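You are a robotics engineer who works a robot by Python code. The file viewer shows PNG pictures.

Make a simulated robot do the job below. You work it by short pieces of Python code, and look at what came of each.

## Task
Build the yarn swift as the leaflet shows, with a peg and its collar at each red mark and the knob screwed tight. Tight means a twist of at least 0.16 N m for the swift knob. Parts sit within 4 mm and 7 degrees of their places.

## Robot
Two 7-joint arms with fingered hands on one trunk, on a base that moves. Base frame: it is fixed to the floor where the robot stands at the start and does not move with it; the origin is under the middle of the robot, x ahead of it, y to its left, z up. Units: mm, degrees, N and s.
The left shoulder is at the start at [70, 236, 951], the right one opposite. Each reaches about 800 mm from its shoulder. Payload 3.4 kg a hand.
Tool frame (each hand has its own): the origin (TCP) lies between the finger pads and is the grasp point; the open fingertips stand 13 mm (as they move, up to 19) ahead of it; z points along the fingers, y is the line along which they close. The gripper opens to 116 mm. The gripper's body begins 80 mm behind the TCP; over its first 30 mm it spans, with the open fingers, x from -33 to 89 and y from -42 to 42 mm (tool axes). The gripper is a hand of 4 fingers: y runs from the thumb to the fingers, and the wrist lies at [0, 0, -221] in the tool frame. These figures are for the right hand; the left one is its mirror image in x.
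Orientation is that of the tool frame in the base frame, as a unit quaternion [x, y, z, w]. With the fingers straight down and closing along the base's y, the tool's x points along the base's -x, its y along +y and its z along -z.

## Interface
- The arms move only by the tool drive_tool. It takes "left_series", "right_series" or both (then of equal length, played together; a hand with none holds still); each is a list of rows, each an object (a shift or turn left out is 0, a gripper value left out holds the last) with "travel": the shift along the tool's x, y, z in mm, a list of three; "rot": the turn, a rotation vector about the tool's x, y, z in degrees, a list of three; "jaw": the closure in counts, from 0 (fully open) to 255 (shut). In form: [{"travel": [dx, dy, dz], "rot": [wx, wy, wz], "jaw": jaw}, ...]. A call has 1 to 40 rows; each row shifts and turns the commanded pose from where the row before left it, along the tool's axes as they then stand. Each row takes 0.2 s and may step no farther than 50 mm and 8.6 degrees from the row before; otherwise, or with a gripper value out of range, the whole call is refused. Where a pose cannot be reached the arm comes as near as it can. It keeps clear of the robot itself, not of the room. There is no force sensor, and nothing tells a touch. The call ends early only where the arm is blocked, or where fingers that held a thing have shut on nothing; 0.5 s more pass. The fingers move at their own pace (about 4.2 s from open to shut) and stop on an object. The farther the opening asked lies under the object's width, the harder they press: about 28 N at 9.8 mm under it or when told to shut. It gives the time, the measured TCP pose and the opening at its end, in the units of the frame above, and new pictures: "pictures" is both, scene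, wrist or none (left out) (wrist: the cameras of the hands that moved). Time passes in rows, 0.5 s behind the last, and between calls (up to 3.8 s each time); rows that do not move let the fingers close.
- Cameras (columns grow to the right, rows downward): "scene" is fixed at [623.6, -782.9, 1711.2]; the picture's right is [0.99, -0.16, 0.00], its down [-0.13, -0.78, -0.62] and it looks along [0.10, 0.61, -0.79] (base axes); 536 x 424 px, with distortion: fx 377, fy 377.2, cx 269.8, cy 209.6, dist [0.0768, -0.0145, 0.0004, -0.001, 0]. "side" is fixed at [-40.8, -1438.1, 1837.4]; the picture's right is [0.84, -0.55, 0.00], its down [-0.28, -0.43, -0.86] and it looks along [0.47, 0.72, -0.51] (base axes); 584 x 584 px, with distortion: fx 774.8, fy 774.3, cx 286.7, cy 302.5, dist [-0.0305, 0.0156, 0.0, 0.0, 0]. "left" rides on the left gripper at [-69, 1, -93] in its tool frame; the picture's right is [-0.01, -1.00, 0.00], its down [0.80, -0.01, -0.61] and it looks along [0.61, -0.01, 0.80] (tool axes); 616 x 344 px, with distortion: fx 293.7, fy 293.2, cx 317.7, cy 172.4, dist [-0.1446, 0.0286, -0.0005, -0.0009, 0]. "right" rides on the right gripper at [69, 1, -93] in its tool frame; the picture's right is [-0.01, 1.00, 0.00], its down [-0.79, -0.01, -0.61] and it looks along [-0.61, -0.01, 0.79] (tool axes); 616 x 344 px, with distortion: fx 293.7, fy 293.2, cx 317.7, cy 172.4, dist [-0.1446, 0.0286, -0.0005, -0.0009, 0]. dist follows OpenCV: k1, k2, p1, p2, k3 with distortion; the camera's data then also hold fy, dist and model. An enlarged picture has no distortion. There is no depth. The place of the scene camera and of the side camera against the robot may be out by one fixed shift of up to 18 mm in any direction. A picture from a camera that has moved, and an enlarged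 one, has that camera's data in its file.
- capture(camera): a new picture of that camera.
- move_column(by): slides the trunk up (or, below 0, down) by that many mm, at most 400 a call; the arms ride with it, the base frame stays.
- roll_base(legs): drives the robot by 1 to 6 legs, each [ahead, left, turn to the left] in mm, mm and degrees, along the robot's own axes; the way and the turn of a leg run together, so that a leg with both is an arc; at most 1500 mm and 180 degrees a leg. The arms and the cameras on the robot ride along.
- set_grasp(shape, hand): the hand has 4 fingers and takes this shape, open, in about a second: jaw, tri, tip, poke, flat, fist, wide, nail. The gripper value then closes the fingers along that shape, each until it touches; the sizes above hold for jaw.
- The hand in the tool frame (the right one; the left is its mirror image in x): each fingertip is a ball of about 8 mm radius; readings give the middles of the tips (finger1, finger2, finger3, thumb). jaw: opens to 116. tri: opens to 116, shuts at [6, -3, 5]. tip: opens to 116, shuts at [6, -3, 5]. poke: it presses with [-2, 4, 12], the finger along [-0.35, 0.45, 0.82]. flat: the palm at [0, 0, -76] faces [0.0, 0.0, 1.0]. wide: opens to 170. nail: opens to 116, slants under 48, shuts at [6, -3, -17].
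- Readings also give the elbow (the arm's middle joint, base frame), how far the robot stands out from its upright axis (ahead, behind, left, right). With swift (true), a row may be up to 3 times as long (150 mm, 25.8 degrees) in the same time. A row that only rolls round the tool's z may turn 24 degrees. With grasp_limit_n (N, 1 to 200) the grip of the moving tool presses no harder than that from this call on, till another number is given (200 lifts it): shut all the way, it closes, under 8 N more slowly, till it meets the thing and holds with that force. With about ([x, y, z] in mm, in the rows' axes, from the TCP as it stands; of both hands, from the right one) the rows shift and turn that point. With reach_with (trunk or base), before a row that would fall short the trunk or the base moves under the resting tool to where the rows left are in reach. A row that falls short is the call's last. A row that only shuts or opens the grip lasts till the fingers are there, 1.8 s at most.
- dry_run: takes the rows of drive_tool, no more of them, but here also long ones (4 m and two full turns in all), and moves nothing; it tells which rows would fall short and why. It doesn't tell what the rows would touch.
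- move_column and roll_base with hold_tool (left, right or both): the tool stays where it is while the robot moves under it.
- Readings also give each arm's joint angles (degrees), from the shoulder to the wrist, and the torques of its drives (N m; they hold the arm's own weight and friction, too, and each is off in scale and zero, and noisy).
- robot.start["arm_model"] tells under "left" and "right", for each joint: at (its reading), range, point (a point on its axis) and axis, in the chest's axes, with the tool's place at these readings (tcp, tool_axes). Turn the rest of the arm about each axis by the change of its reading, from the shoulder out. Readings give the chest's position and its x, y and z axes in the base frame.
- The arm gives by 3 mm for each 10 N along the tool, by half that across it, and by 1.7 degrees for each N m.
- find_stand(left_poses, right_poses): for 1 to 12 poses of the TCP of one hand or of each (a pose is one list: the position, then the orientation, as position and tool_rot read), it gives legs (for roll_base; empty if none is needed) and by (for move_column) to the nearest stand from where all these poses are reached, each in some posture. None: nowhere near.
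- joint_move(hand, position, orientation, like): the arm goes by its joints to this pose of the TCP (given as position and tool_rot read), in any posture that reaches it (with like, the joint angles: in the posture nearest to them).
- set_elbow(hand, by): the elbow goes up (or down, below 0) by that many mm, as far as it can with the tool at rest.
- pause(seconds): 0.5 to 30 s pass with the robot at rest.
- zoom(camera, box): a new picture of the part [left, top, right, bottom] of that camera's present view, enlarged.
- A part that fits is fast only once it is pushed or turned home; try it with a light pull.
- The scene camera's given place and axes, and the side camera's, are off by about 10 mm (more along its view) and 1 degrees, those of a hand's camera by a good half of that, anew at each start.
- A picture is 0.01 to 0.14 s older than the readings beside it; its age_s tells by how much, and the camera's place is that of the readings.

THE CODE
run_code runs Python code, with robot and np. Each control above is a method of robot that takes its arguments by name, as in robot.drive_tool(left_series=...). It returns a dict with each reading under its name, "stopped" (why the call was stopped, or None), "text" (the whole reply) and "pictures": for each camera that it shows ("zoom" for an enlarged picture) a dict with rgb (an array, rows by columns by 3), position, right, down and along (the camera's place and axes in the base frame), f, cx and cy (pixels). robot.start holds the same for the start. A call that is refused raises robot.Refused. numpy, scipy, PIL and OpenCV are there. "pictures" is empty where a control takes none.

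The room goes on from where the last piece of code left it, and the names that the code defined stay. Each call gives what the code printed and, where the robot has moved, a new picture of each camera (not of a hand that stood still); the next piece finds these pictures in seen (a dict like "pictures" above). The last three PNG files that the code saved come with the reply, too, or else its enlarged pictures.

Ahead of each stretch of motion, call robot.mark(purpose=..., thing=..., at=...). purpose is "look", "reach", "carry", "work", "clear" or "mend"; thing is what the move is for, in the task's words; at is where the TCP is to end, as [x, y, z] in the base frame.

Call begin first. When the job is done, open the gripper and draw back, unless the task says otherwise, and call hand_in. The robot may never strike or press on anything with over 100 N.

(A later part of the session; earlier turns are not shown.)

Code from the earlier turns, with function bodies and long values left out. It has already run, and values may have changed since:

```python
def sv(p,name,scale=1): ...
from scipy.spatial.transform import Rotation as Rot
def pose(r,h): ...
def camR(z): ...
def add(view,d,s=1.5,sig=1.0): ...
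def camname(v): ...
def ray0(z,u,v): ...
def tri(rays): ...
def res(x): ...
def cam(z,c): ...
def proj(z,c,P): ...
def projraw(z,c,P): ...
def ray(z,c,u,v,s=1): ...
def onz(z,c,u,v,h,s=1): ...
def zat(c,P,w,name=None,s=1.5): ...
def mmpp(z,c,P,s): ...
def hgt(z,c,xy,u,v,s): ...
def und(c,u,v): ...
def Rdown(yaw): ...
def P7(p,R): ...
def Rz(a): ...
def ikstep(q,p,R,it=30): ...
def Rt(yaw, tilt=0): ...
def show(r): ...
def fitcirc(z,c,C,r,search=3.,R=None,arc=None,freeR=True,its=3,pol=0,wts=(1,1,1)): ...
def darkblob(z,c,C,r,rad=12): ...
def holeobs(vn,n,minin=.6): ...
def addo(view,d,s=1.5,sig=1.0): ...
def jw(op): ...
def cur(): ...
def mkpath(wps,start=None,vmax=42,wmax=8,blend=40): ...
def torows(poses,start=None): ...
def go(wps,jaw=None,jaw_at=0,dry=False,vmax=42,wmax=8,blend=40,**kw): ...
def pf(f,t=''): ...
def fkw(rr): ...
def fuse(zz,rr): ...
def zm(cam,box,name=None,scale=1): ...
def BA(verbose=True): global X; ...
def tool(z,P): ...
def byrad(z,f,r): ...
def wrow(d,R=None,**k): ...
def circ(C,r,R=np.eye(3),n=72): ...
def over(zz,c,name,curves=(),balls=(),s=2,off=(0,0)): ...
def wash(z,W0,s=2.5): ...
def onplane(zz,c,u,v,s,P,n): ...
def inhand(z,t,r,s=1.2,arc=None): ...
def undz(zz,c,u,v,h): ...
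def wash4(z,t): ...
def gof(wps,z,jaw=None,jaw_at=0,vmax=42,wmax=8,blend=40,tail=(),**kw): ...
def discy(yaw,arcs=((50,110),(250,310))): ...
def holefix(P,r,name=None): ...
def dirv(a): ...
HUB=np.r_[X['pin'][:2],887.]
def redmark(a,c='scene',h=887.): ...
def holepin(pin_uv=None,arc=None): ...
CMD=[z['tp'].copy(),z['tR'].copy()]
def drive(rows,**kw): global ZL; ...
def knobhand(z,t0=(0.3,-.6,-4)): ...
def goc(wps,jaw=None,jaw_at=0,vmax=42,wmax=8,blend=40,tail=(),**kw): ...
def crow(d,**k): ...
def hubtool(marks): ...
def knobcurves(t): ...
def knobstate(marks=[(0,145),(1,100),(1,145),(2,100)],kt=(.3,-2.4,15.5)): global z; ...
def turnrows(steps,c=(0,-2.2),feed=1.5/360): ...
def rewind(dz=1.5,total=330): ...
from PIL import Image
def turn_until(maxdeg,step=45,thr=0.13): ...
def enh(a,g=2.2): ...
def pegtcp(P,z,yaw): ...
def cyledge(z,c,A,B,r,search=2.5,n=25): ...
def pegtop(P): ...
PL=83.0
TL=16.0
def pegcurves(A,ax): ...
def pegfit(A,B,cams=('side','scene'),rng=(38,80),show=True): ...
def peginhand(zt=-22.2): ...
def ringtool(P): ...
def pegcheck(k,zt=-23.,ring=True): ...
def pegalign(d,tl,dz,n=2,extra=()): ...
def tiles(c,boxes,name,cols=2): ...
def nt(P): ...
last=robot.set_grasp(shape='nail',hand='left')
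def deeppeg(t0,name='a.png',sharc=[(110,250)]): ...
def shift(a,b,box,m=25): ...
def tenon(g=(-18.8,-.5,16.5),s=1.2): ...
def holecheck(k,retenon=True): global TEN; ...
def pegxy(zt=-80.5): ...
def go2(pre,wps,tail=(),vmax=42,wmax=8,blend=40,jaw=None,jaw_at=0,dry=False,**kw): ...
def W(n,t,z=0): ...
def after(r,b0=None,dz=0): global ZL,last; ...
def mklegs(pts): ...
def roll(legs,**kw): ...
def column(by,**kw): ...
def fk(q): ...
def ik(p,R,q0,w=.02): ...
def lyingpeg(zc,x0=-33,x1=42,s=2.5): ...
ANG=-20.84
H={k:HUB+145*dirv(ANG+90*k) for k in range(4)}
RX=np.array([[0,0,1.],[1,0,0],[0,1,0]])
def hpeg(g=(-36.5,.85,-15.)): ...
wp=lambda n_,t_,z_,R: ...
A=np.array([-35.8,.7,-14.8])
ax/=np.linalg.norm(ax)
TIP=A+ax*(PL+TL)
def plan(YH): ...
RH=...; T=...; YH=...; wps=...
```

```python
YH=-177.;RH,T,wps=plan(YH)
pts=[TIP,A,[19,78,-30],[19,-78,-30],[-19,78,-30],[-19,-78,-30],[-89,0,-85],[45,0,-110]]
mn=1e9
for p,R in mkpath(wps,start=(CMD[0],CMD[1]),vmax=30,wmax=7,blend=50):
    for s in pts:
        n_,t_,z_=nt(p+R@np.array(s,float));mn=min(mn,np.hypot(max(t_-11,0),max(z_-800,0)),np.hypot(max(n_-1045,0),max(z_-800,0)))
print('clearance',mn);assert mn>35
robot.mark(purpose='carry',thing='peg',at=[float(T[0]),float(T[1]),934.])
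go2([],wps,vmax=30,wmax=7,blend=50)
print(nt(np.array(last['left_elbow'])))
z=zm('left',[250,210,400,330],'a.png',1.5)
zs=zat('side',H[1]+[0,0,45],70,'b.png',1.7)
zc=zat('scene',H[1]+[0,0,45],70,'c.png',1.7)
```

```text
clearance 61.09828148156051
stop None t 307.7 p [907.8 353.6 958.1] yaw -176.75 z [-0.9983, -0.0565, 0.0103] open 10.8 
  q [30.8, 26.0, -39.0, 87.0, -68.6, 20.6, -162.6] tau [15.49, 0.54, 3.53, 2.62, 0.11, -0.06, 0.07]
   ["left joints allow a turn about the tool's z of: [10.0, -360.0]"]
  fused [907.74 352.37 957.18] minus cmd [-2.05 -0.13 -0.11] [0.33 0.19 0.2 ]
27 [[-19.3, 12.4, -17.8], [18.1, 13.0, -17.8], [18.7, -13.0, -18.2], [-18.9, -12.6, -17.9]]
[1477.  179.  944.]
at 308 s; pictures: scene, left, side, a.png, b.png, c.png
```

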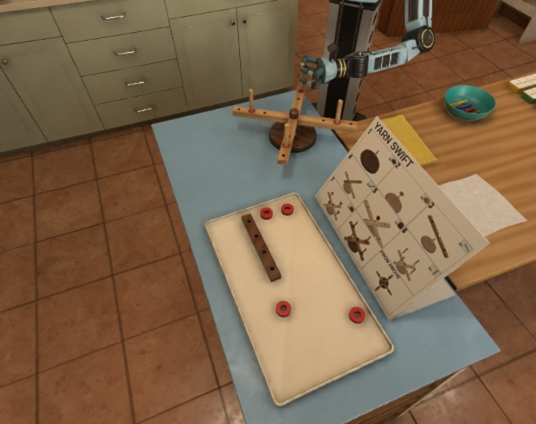

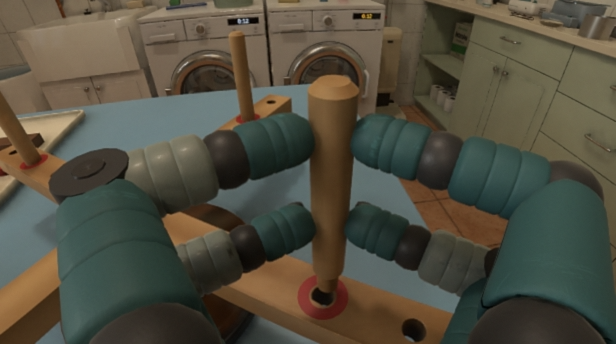

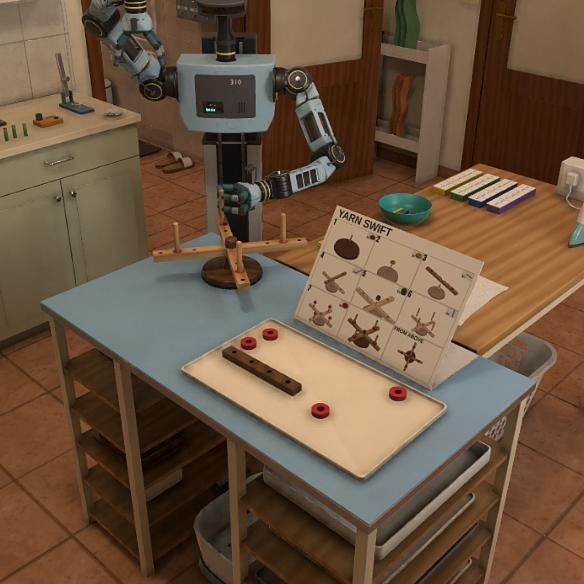

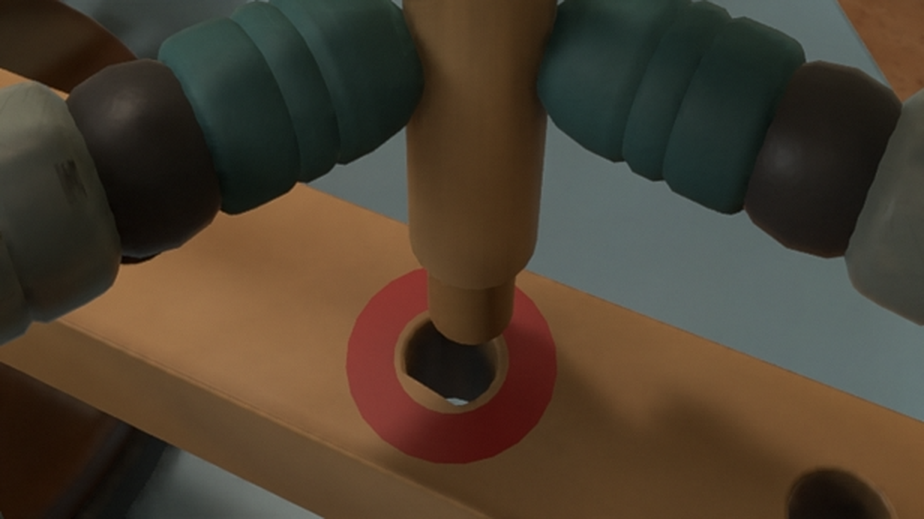

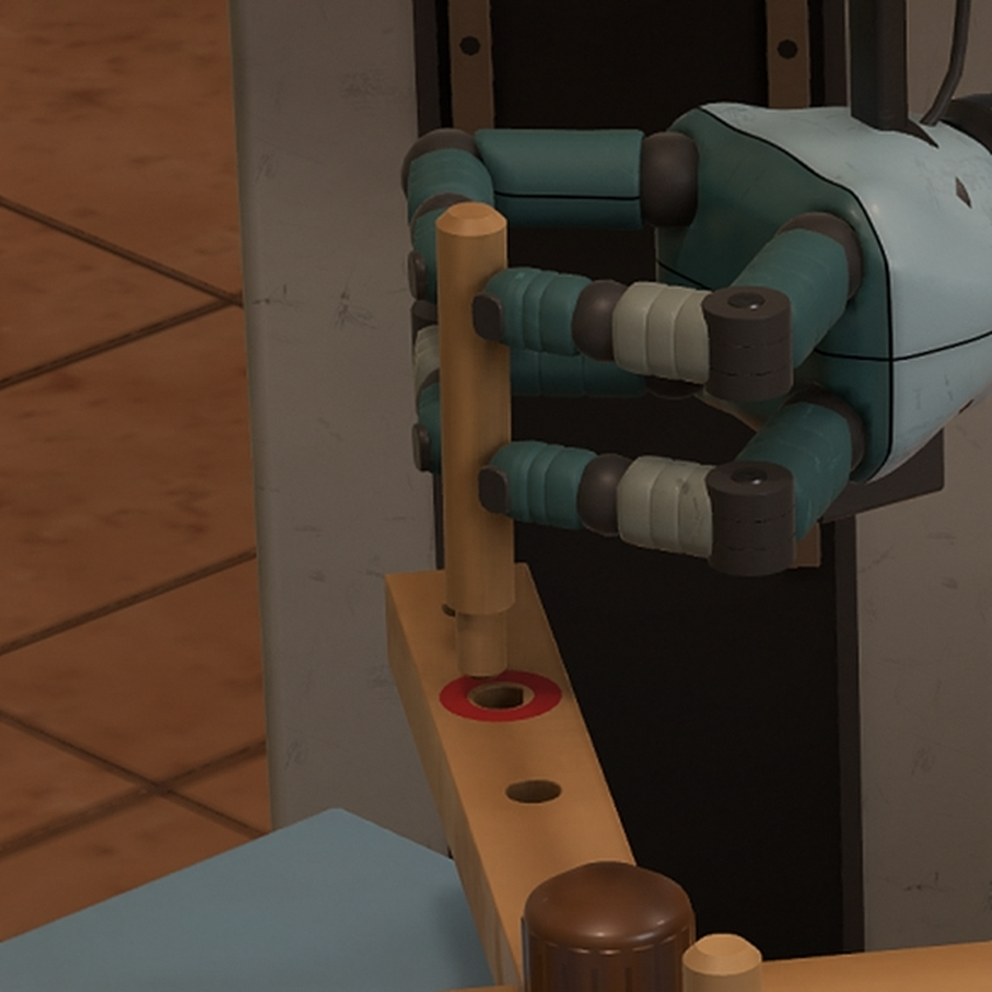

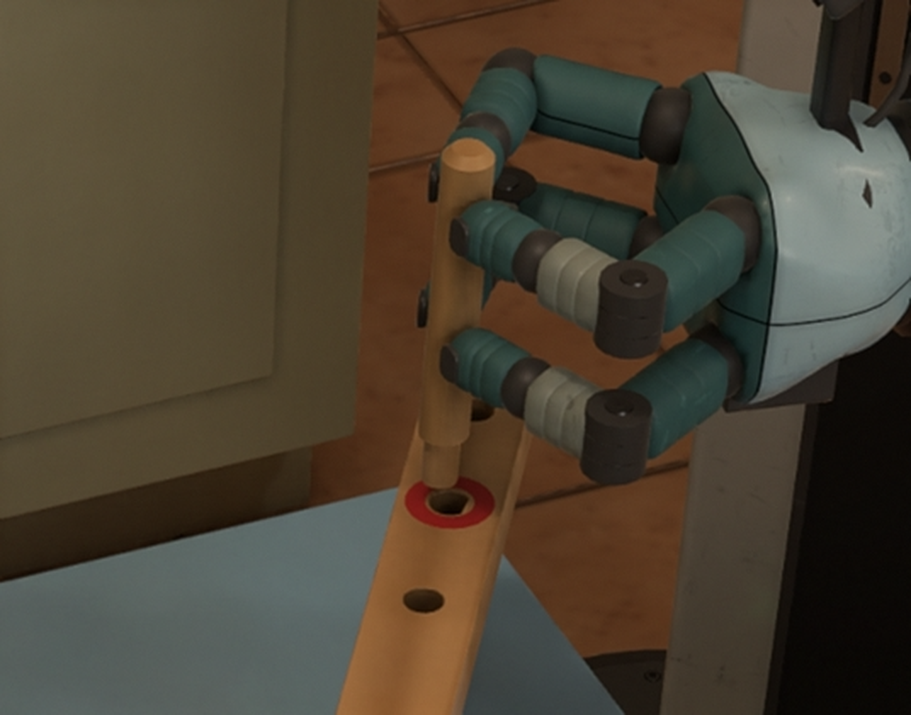

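```python
def hcheck(k,g0):
    """g0: guess of the tip in the world"""
    obs=[];ims=[];tops=[];g0=np.array(g0,float)
    for c,wd in(('left',130),('side',60),('scene',60)):
        zz=zat(c,H[k]+[0,0,12 if c=='left' else 50],wd)
        kw=dict(pol=1,wts=(-.3,1,.5));g=fitcirc(zz,c,H[k],12.37,3.5,**kw);g=fitcirc(zz,c,g['C'],g['r'],1,**kw)
        e=cyledge(zz,c,g0+[0,0,30],g0+[0,0,17],7,2.5,n=15);e2=cyledge(zz,c,g0+[0,0,10],g0+[0,0,2.5],5,2.,n=12)
        z2=zz if c!='left' else zm('left',[130,40,530,344]);e3=cyledge(z2,c,g0+[0,0,95],g0+[0,0,17],7,2.5,n=60)
        tl=(e3['b']-e3['a'])/78;o1=(g['C']-(e['A']+e['B'])/2)@e['u']-tl*23;o2=(g['C']-(e2['A']+e2['B'])/2)@e['u']-tl*6;o3=(g['C']-e3['B'])@e['u']-tl*17
        print(' ',c,'u',np.round(e['u'][:2],2),'hole-tip: body %.2f (r %.2f, %.2f) tenon %.2f (r %.2f, %.2f) all %.2f (r %.2f, %.2f) tilt %.2f ring r %.2f'%(o1,e['r'],e['inl'],o2,e2['r'],e2['inl'],o3,e3['r'],e3['inl'],np.degrees(tl),g['r']),np.round(g['C']-H[k],1)[:2])
        obs.append((e['u'][:2],(np.median([o1,o2,o3]),tl)));tops.append((zz,c,g['C']))
        if c=='left': sv(zz,'a.png',1.5)
        else: ims.append(zz['rgb'])
    so=np.linalg.lstsq(np.array([o[0] for o in obs]),np.array([o[1] for o in obs]),rcond=None)[0];d,tl=so[:,0],so[:,1];gaps=[]
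    for zz,c,C in tops[1:]:
        P=np.r_[C[:2]-d-tl*96.5,g0[2]+96.5];f=fitcirc(zz,c,P,7,2.5,freeR=False);o,dv=ray(zz,c,*f['uv']);s=((P-o)[:2]@dv[:2])/(dv[:2]@dv[:2]);gaps.append(((o+s*dv)[2]-96.5-887,f['inl']))
    print('hole-tip',d,'tilt',np.degrees(tl),'gap',np.round(gaps,2).tolist())
    hh=max(i.shape[0] for i in ims);Image.fromarray(np.hstack([np.pad(i,((0,hh-i.shape[0]),(0,0),(0,0))) for i in ims])).resize((int(1120*1.4),int(hh*1.4)),Image.LANCZOS).save('b.png')
    return d,tl,gaps
g0=ZL['tp']+ZL['tR']@TIP;print(g0-H[1])
d,tl,gaps=hcheck(1,H[1]+[-2.5,2,6])
```

```text
[-2.27  0.29  6.85]
  left u [-0.02 -1.  ] hole-tip: body 2.08 (r 6.96, 1.00) tenon 2.58 (r 5.21, 0.50) all 2.02 (r 6.95, 0.71) tilt -0.02 ring r 12.48 [-0.9 -2.3]
  side u [-0.88  0.47] hole-tip: body -3.38 (r 6.83, 0.60) tenon -3.35 (r 4.89, 0.92) all -3.60 (r 7.02, 0.62) tilt 0.86 ring r 12.40 [0.1 0.3]
  scene u [-0.97  0.25] hole-tip: body -3.46 (r 7.20, 0.87) tenon -3.27 (r 5.00, 1.00) all -3.48 (r 7.12, 0.68) tilt 1.03 ring r 12.35 [-0.1  0.1]
hole-tip [ 2.88 -2.12] tilt [-1.01  0.03] gap [[6.06, 0.84], [6.15, 0.79]]
at 308 s; pictures: a.png, b.png
```

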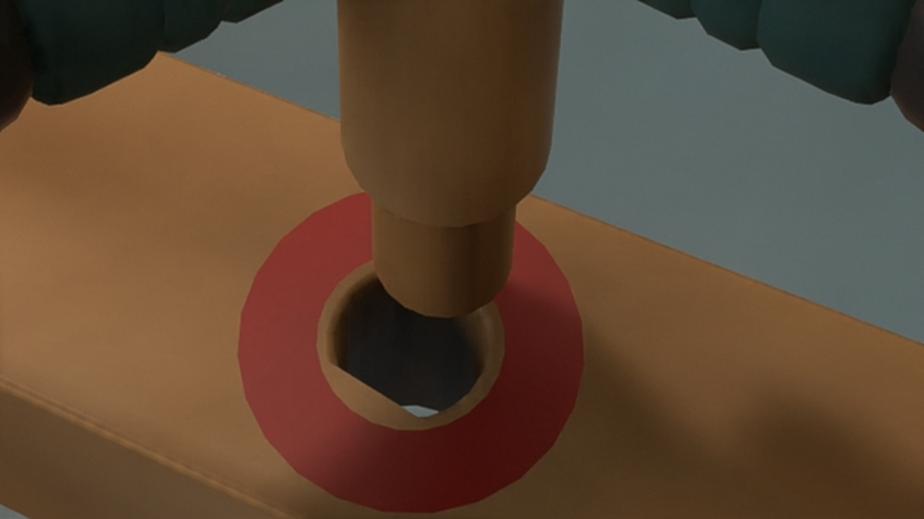

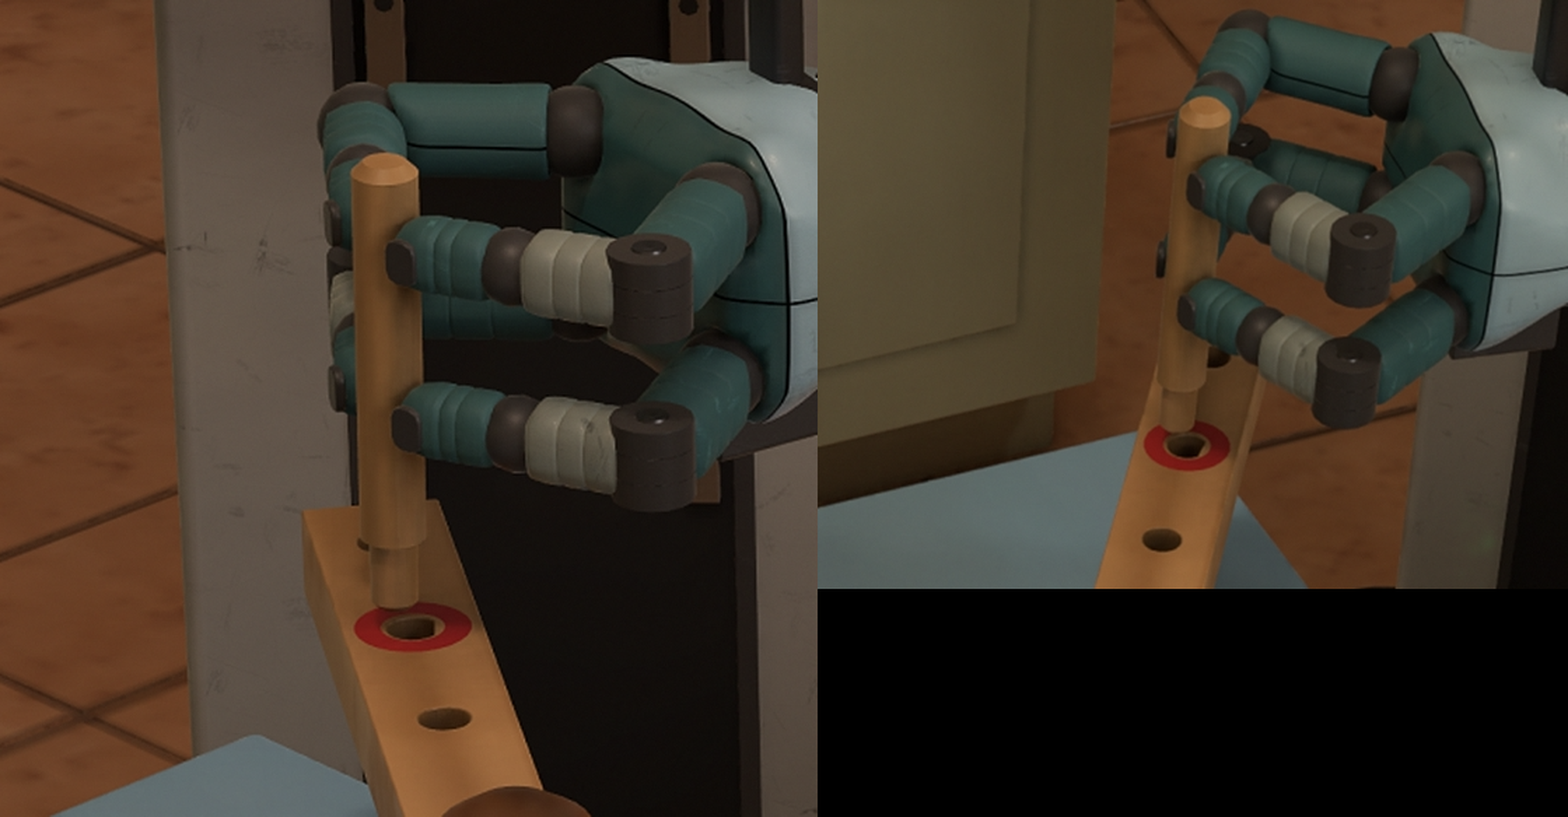

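```python
def align(d,tl,dz,tipt,n=2,extra=()):
    a=np.r_[tl,-1.];a/=np.linalg.norm(a);rv=np.cross(a,[0,0,-1.])
    p,R=CMD[0].copy(),CMD[1].copy();tip=p+R@tipt;poses=[]
    for i in range(1,n+1):
        Q=Rot.from_rotvec(rv*i/n).as_matrix();poses.append((tip+Q@(p-tip)+np.r_[d,dz]*i/n,Q@R))
    for e in extra: poses.append((poses[-1][0]+[0,0,e],poses[-1][1]))
    return torows(poses,start=(p,R))
drive(align(d*.85,tl,-2.8,TIP,extra=(-1.5,)))
d,tl,gaps=hcheck(1,H[1]+[0,0,1.7])
```

```text
stop None t 308.6 p [909.3 352.5 955.9] yaw -176.76 z [-0.9984, -0.0566, -0.0067] open 10.8 
  q [31.2, 26.8, -39.7, 87.0, -69.2, 20.5, -161.5] tau [14.59, -0.04, 3.9, 2.15, 0.09, -0.15, -0.01]
   ["left joints allow a turn about the tool's z of: [10.0, -360.0]"]
  fused [909.5  351.47 954.23] minus cmd [-1.63  0.73  1.52] [0.35 0.27 0.2 ]
  left u [-0.01 -1.  ] hole-tip: body -0.21 (r 6.91, 1.00) tenon -0.22 (r 4.92, 0.79) all -0.38 (r 6.83, 0.66) tilt 0.28 ring r 12.58 [-2.  -1.2]
  side u [-0.88  0.47] hole-tip: body 0.19 (r 7.02, 0.67) tenon 0.25 (r 4.88, 0.92) all 0.09 (r 7.01, 0.72) tilt 0.11 ring r 12.40 [0.1 0.3]
  scene u [-0.97  0.25] hole-tip: body 0.02 (r 6.98, 0.83) tenon -0.02 (r 5.07, 0.88) all 0.02 (r 7.05, 0.65) tilt 0.20 ring r 12.36 [-0.1  0.1]
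hole-tip [-0.02  0.23] tilt [-0.28 -0.28] gap [[2.5, 0.73], [2.6, 0.78]]
at 309 s; pictures: scene, left, side, a.png, b.png
```

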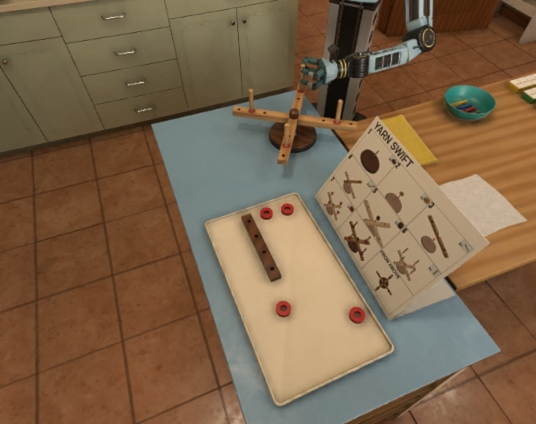

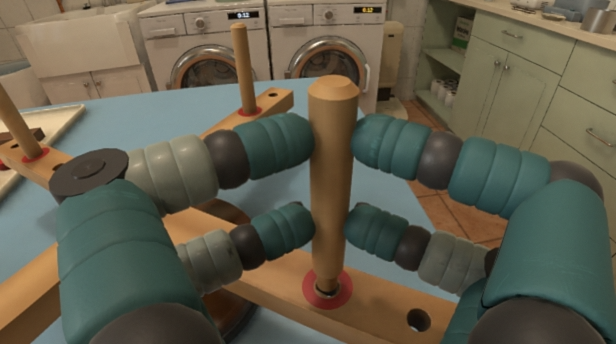

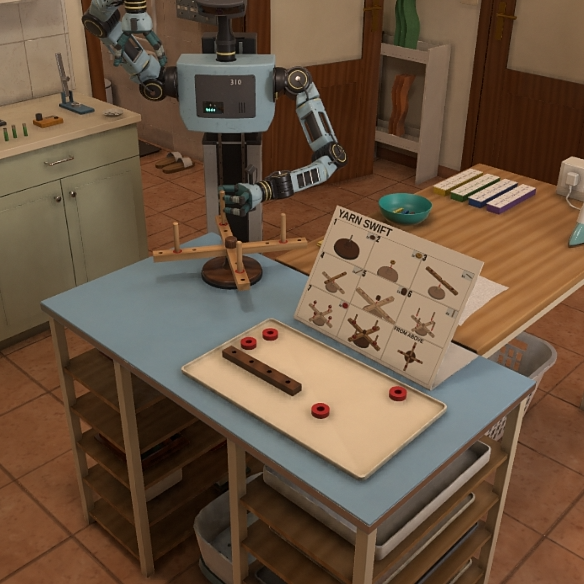

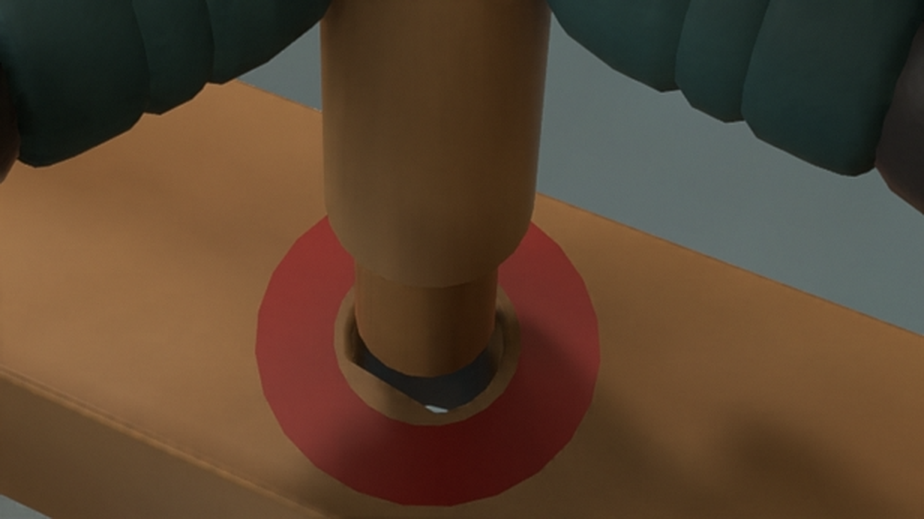

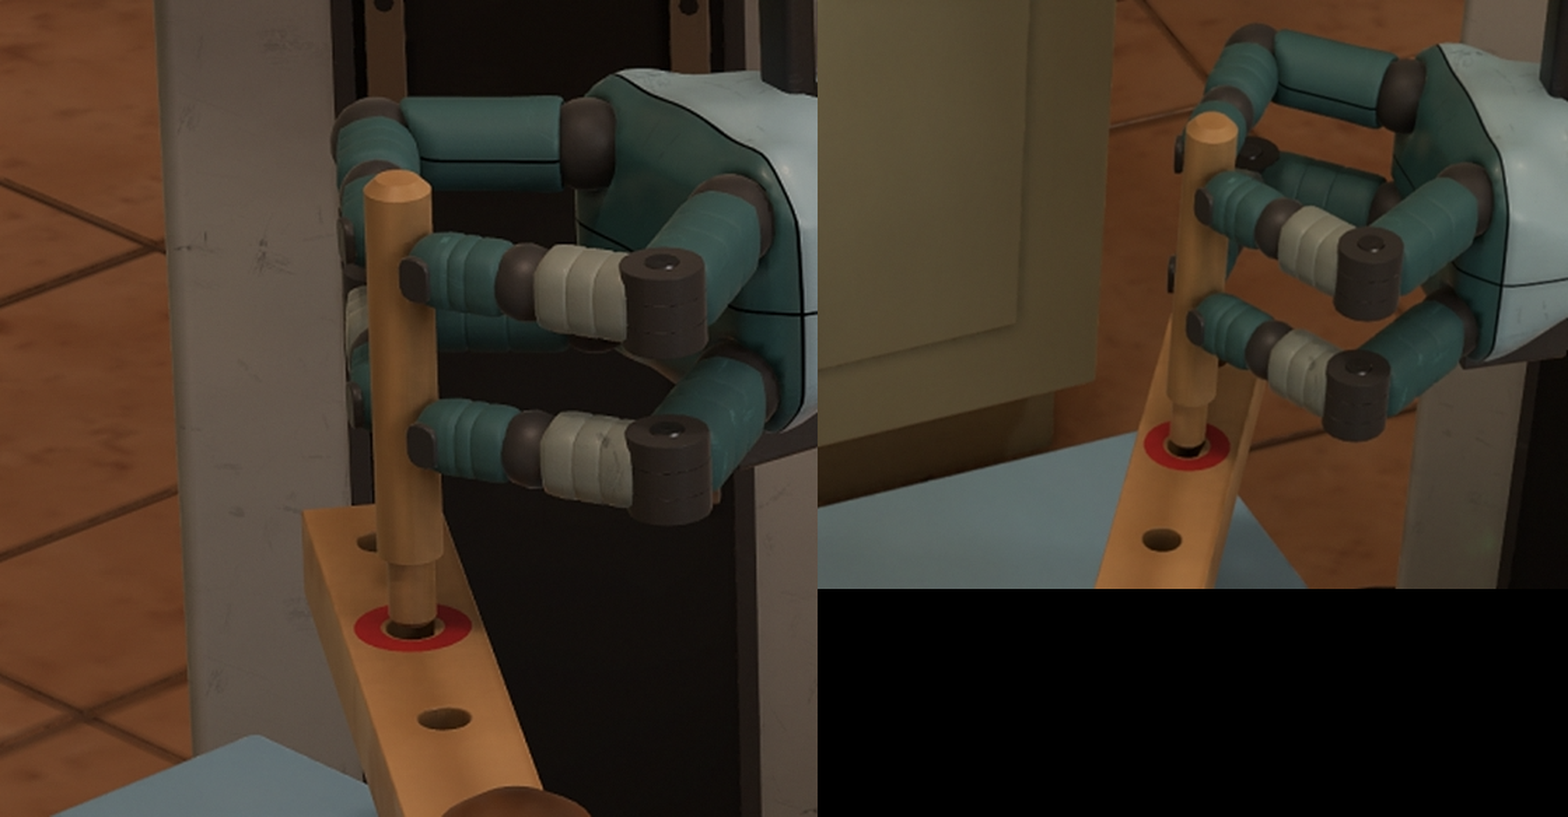

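```python
drive([crow([0,0,-a]) for a in(2,2,1.5)])
d,tl,gaps=hcheck(1,H[1]+[0,0,-3])
```

```text
stop None t 309.4 p [910.7 350.9 949.9] yaw -177.01 z [-0.9986, -0.0523, -0.0081] open 9.4 
  q [30.5, 26.1, -38.8, 86.1, -68.5, 21.3, -163.3] tau [14.27, 0.25, 3.72, 2.33, 0.19, -0.02, 0.0]
   ["left joints allow a turn about the tool's z of: [10.0, -360.0]"]
  fused [910.8  350.23 948.67] minus cmd [-0.34 -0.51  1.46] [0.41 0.26 0.05]
  left u [-0.03 -1.  ] hole-tip: body 1.06 (r 6.82, 0.37) tenon 1.21 (r 5.12, 0.42) all -0.77 (r 6.87, 0.38) tilt -0.46 ring r 12.28 [-0.1 -0.9]
  side u [-0.88  0.47] hole-tip: body -1.29 (r 6.41, 0.53) tenon -2.82 (r 4.80, 0.58) all -0.50 (r 7.29, 0.22) tilt -2.36 ring r 11.55 [ 2.3 -1. ]
  scene u [-0.97  0.25] hole-tip: body -1.68 (r 7.37, 0.37) tenon -0.97 (r 5.11, 0.50) all -2.86 (r 7.75, 0.20) tilt 2.51 ring r 12.03 [-1.5 -2.7]
hole-tip [ 1.22 -1.03] tilt [-0.25 -0.14] gap [[-1.7, 0.58], [-3.1, 0.6]]
at 309 s; pictures: scene, left, side, a.png, b.png
```

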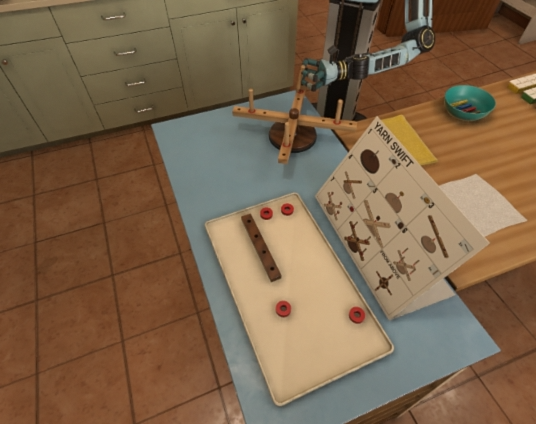

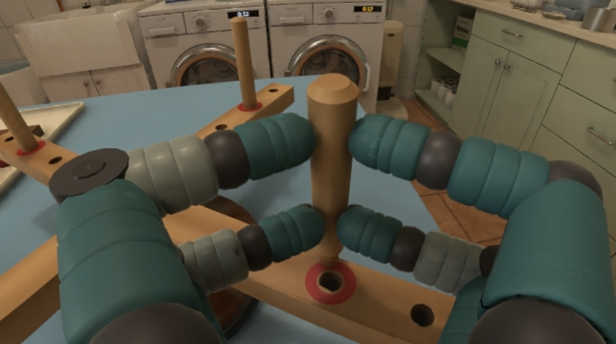

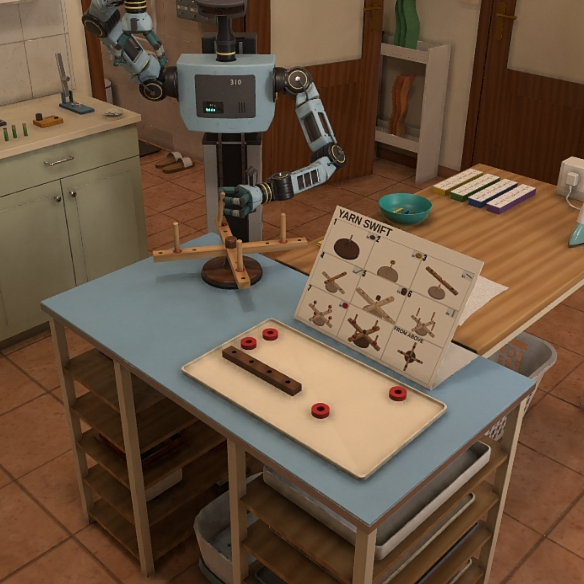

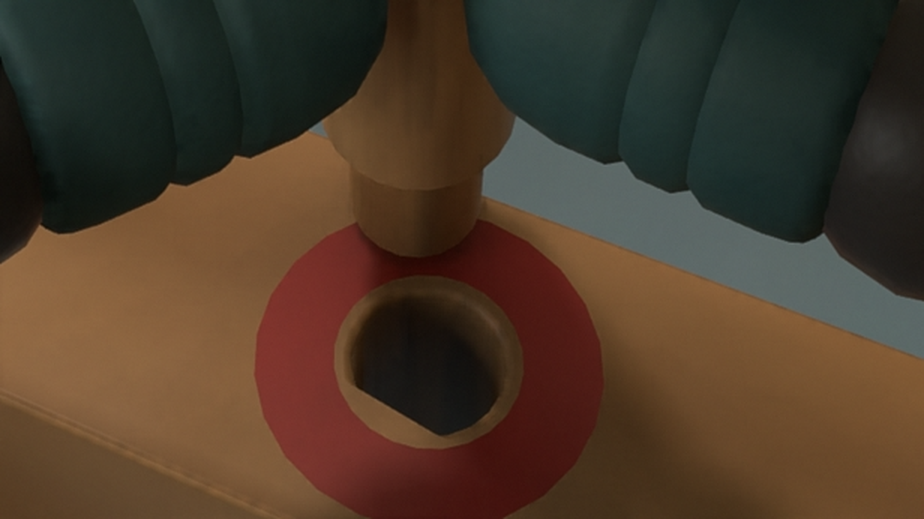

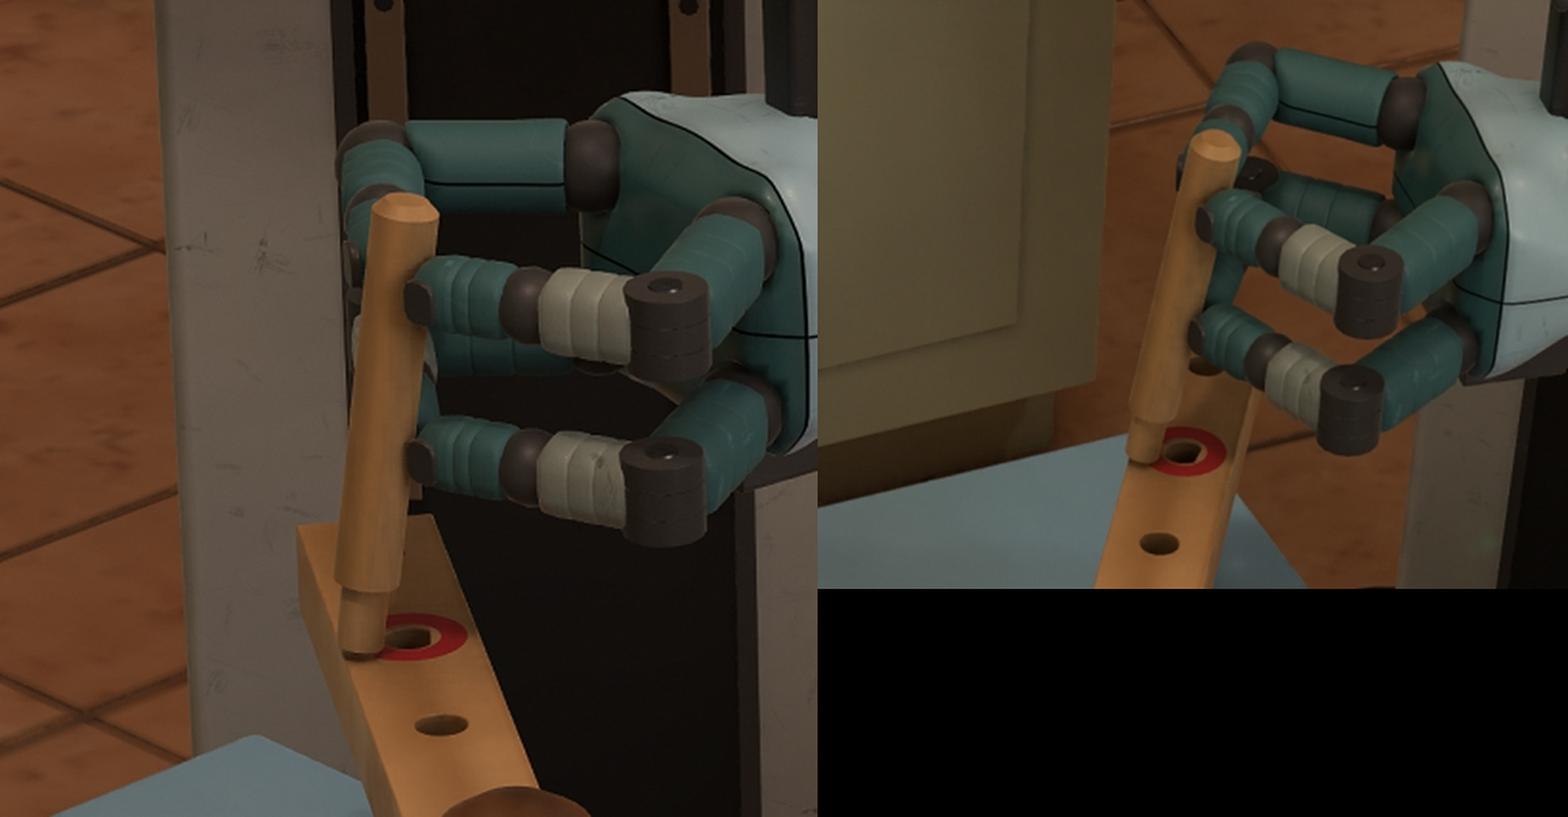

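```python
print(last['left_fingertips'])
z=zm('left',[230,50,430,320],'a.png',2)
zs=zat('side',H[1]+[0,0,45],60,'b.png',2)
zc=zat('scene',H[1]+[0,0,45],60)
zr=zat('right',H[1]+[0,0,45],103,'c.png',2)
print(zs['f'],zs['cx'],zs['cy'])
```

```text
[[-19.3, 12.4, -17.8], [18.4, 10.4, -18.5], [19.2, -9.6, -18.8], [-19.0, -12.1, -18.5]]
7525.6 911.2 1191.7
at 309 s; pictures: a.png, b.png, c.png
```

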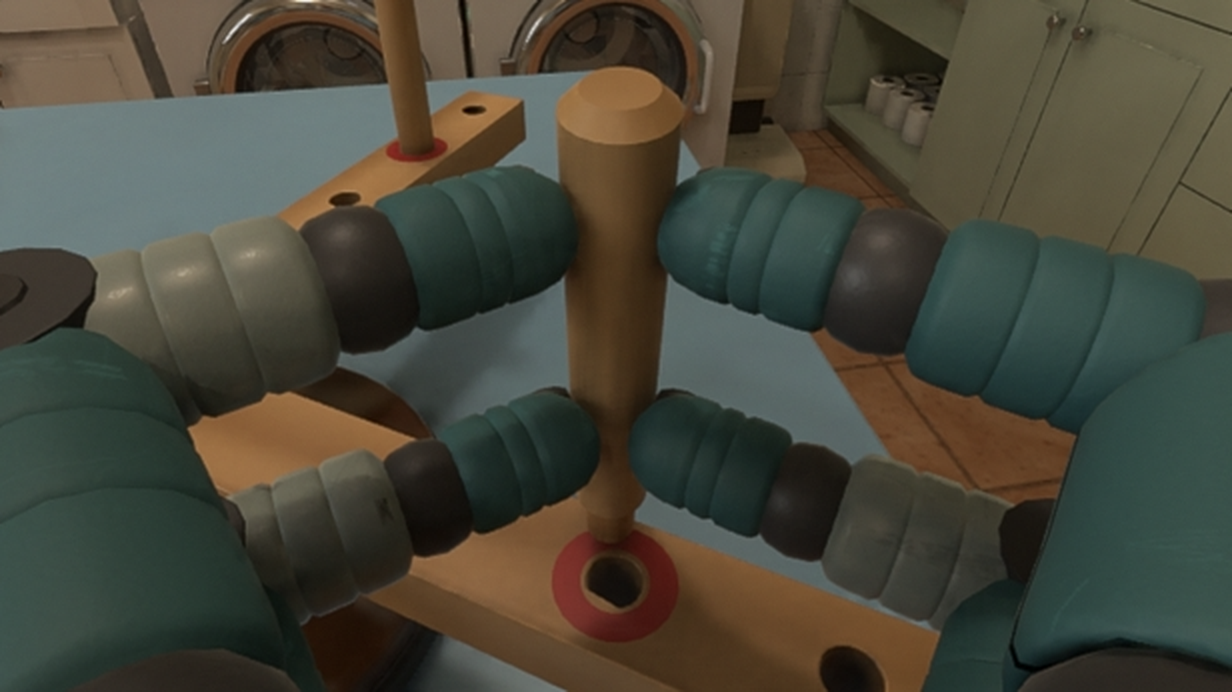

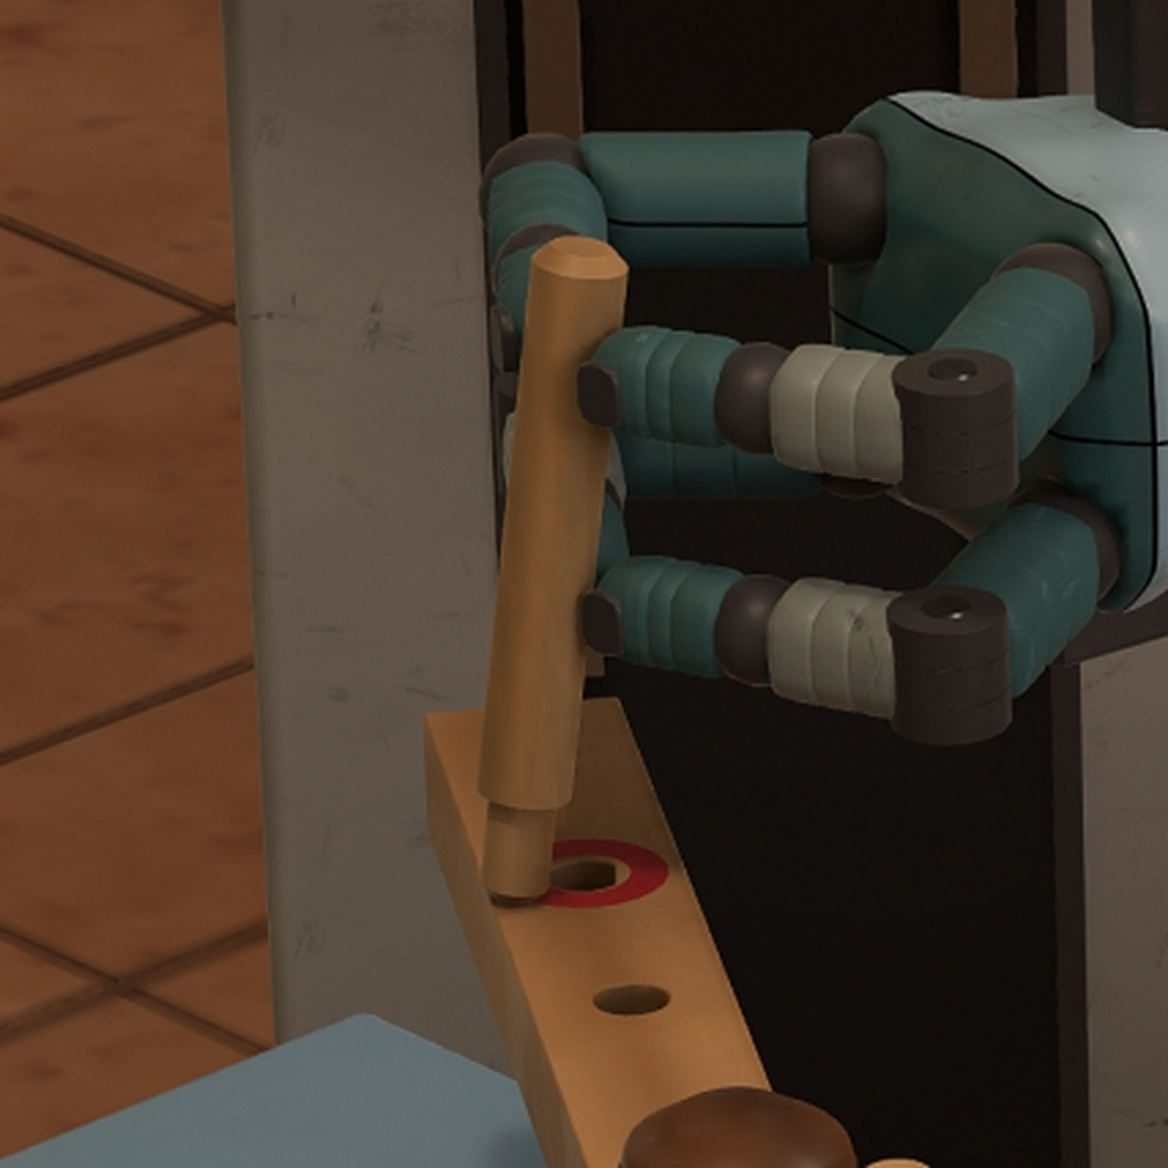

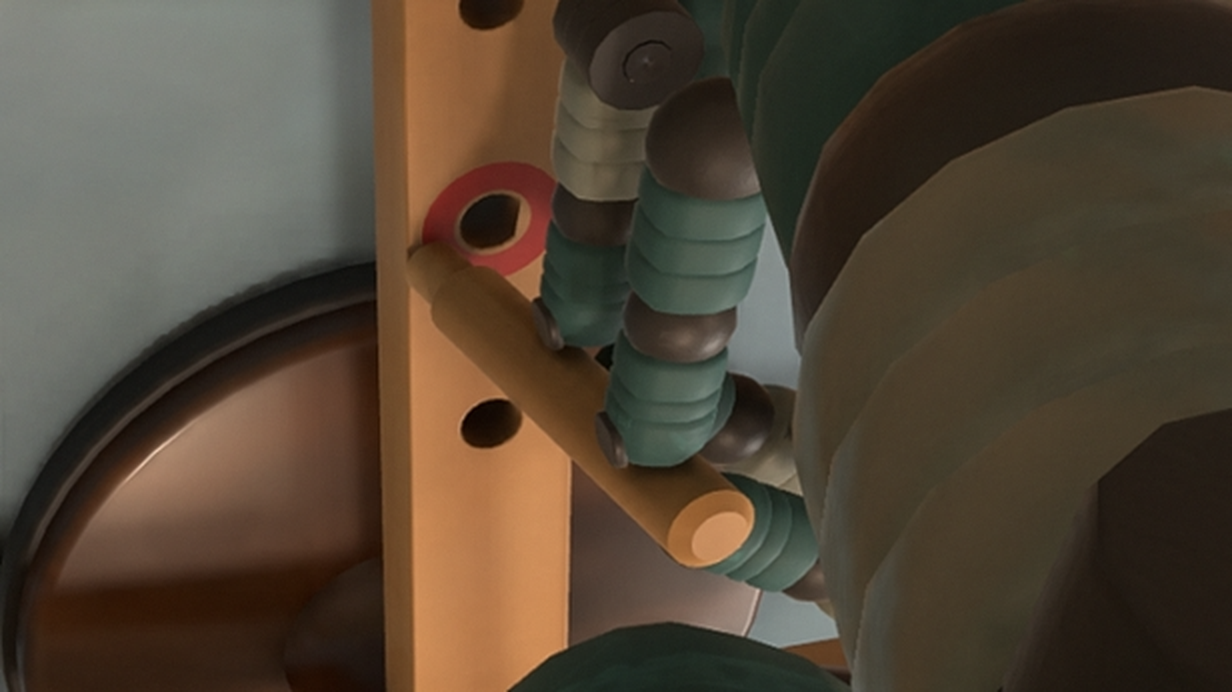

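```python
def hpose(A,B):
    """refine top A and tip B of the peg from silhouettes in three cameras"""
    for it in range(2):
        a=(B-A)/np.linalg.norm(B-A);es=[]
        for c in('left','side','scene'):
            zz=zm('left',[130,40,530,344]) if c=='left' else zat(c,(A+B)/2,60)
            e=cyledge(zz,c,A+4*a,A+82*a,7,3 if it==0 else 1.2,n=60);es.append(e)
            if it: print(' ',c,'a %.2f b %.2f r %.2f inl %.2f'%(e['a'],e['b'],e['r'],e['inl']))
            if c=='side': zs=zz
        U=np.array([e['u'][:2] for e in es]);da,db=[np.r_[np.linalg.lstsq(U,[e[k] for e in es],rcond=None)[0],0] for k in'ab']
        P=A+4*a+da;Q=A+82*a+db;a=(Q-P)/np.linalg.norm(Q-P);A=P-4*a;B=A+99*a
    over(zs,'side','c.png',pegcurves(A,a),s=1.5);print('top',tool(ZL,A),'tip',tool(ZL,B),'tilt',np.degrees(a[:2]),'tip-hole',B-H[1]);return A,B,a
w=lambda t:ZL['tp']+ZL['tR']@np.array(t,float)
A,B,a=hpose(w([-35.5,.5,-18]),w([62,-1,-1.5]))
TIP=tool(ZL,B)
robot.mark(purpose='mend',thing='peg',at=[910,352,953])
drive([crow([0,0,a_]) for a_ in(2,3,3)]);print(last['left_fingertips'])
A,B,a=hpose(w([-35.5,.5,-18]),w(TIP))
```

```text
left a 0.98 b 0.96 r 6.97 inl 0.56
  side a 0.16 b -0.02 r 6.99 inl 0.72
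  scene a -0.12 b 0.04 r 7.14 inl 0.85
top [-35.52   0.82 -15.53] tip [62.18 -1.77  0.28] tilt [-8.77  0.33] tip-hole [-13.88  -2.02  -0.52]
stop stopped in row 3 (left hand): the held thing left the tool; the commanded pose is now the measured one t 310.3 p [911.9 350.4 956.9] yaw -176.84 z [-0.9984, -0.0552, -0.0081] open 0.0 
  q [31.4, 27.3, -39.8, 87.3, -69.3, 20.5, -160.8] tau [15.35, 0.6, 4.08, 2.55, 0.2, -0.03, 0.03]
   ["left joints allow a turn about the tool's z of: [10.0, -360.0]", 'stopped in row 3 (left hand): the held thing left the tool; the commanded pose is now the measured one']
  fused [911.89 349.68 957.04] minus cmd [ 0.75 -1.06  1.83] [0.28 0.21 0.14]
[[-18.7, 7.0, -16.6], [19.0, 6.0, -16.5], [18.4, -6.9, -17.1], [-19.3, -5.9, -16.7]]
  left a -0.54 b -0.48 r 7.41 inl 0.36
  side a -0.07 b -0.49 r 7.49 inl 0.29
  scene a 0.05 b -0.27 r 7.00 inl 0.29
top [-35.53   1.48 -15.67] tip [62.49 -3.   -2.52] tilt [-7.24  1.36] tip-hole [-10.01  -1.34   7.54]
at 311 s; pictures: scene, left, side, c.png
```

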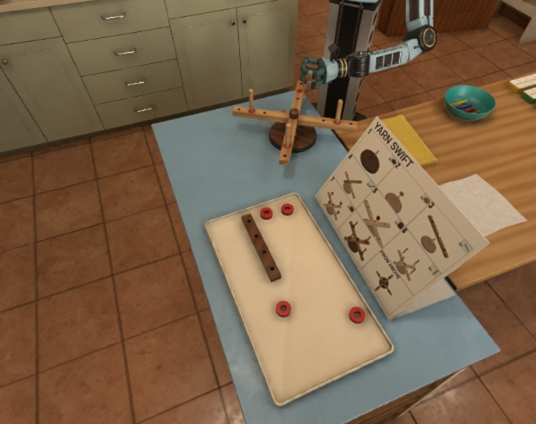

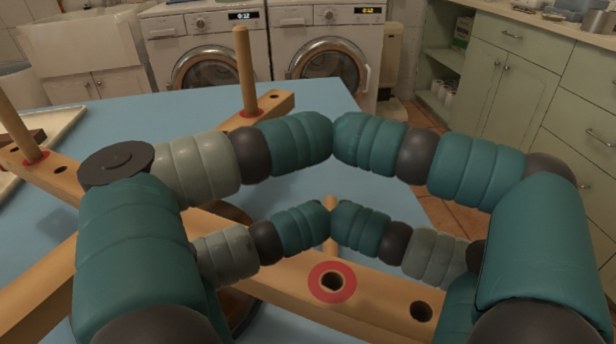

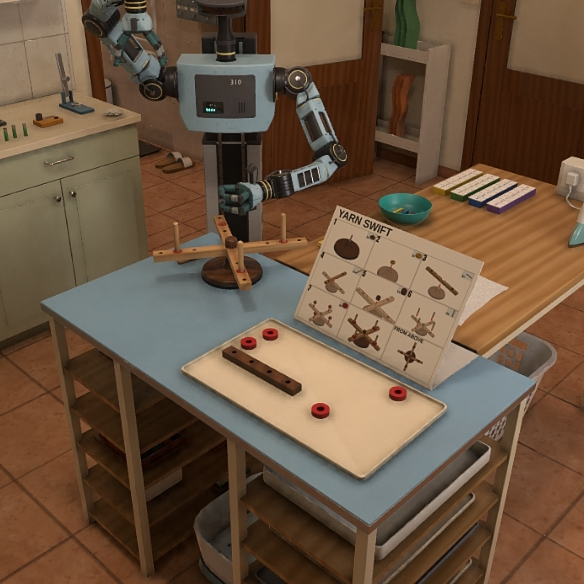

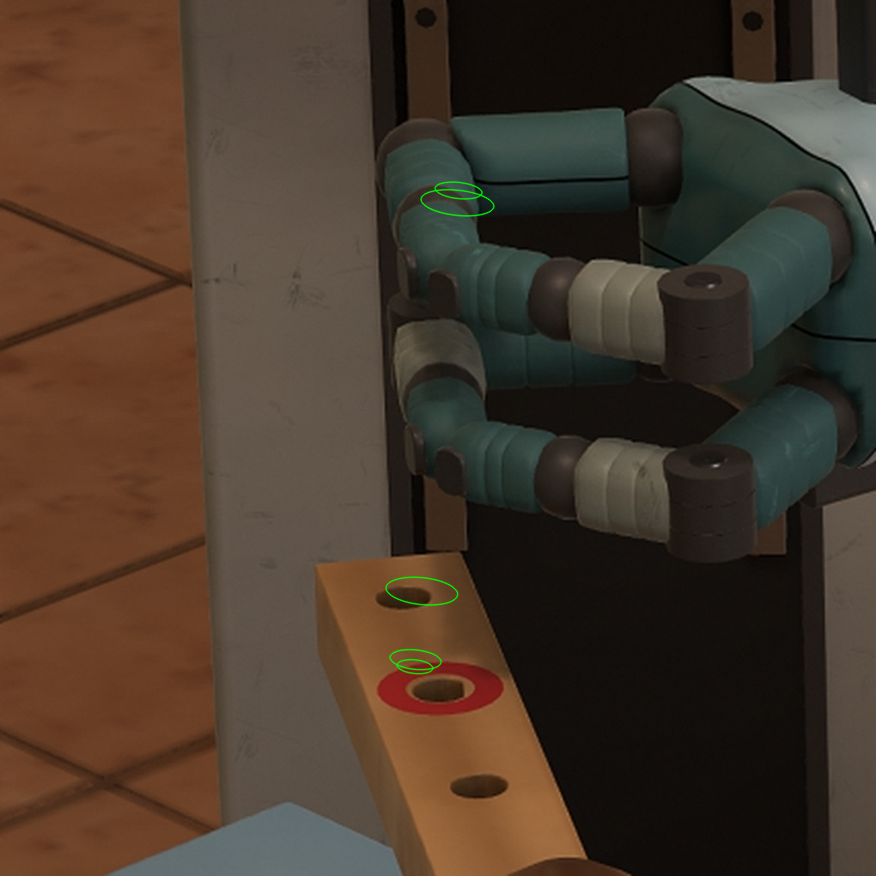

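```python
CMD[0],CMD[1]=ZL['tp'].copy(),ZL['tR'].copy()
P=np.array([830,345,807.])
zr0=zat('right',P,140)
last=robot.pause(seconds=1.)
zr=zat('right',P,140,'a.png',2);print(np.abs(zr['rgb'].astype(int)-zr0['rgb']).max(2).__gt__(30).sum())
zs=zat('side',P,90,'b.png',1.7)
zc=zat('scene',P,90,'c.png',2)
```

```text
254
at 312 s; pictures: scene, side, a.png, b.png, c.png
```

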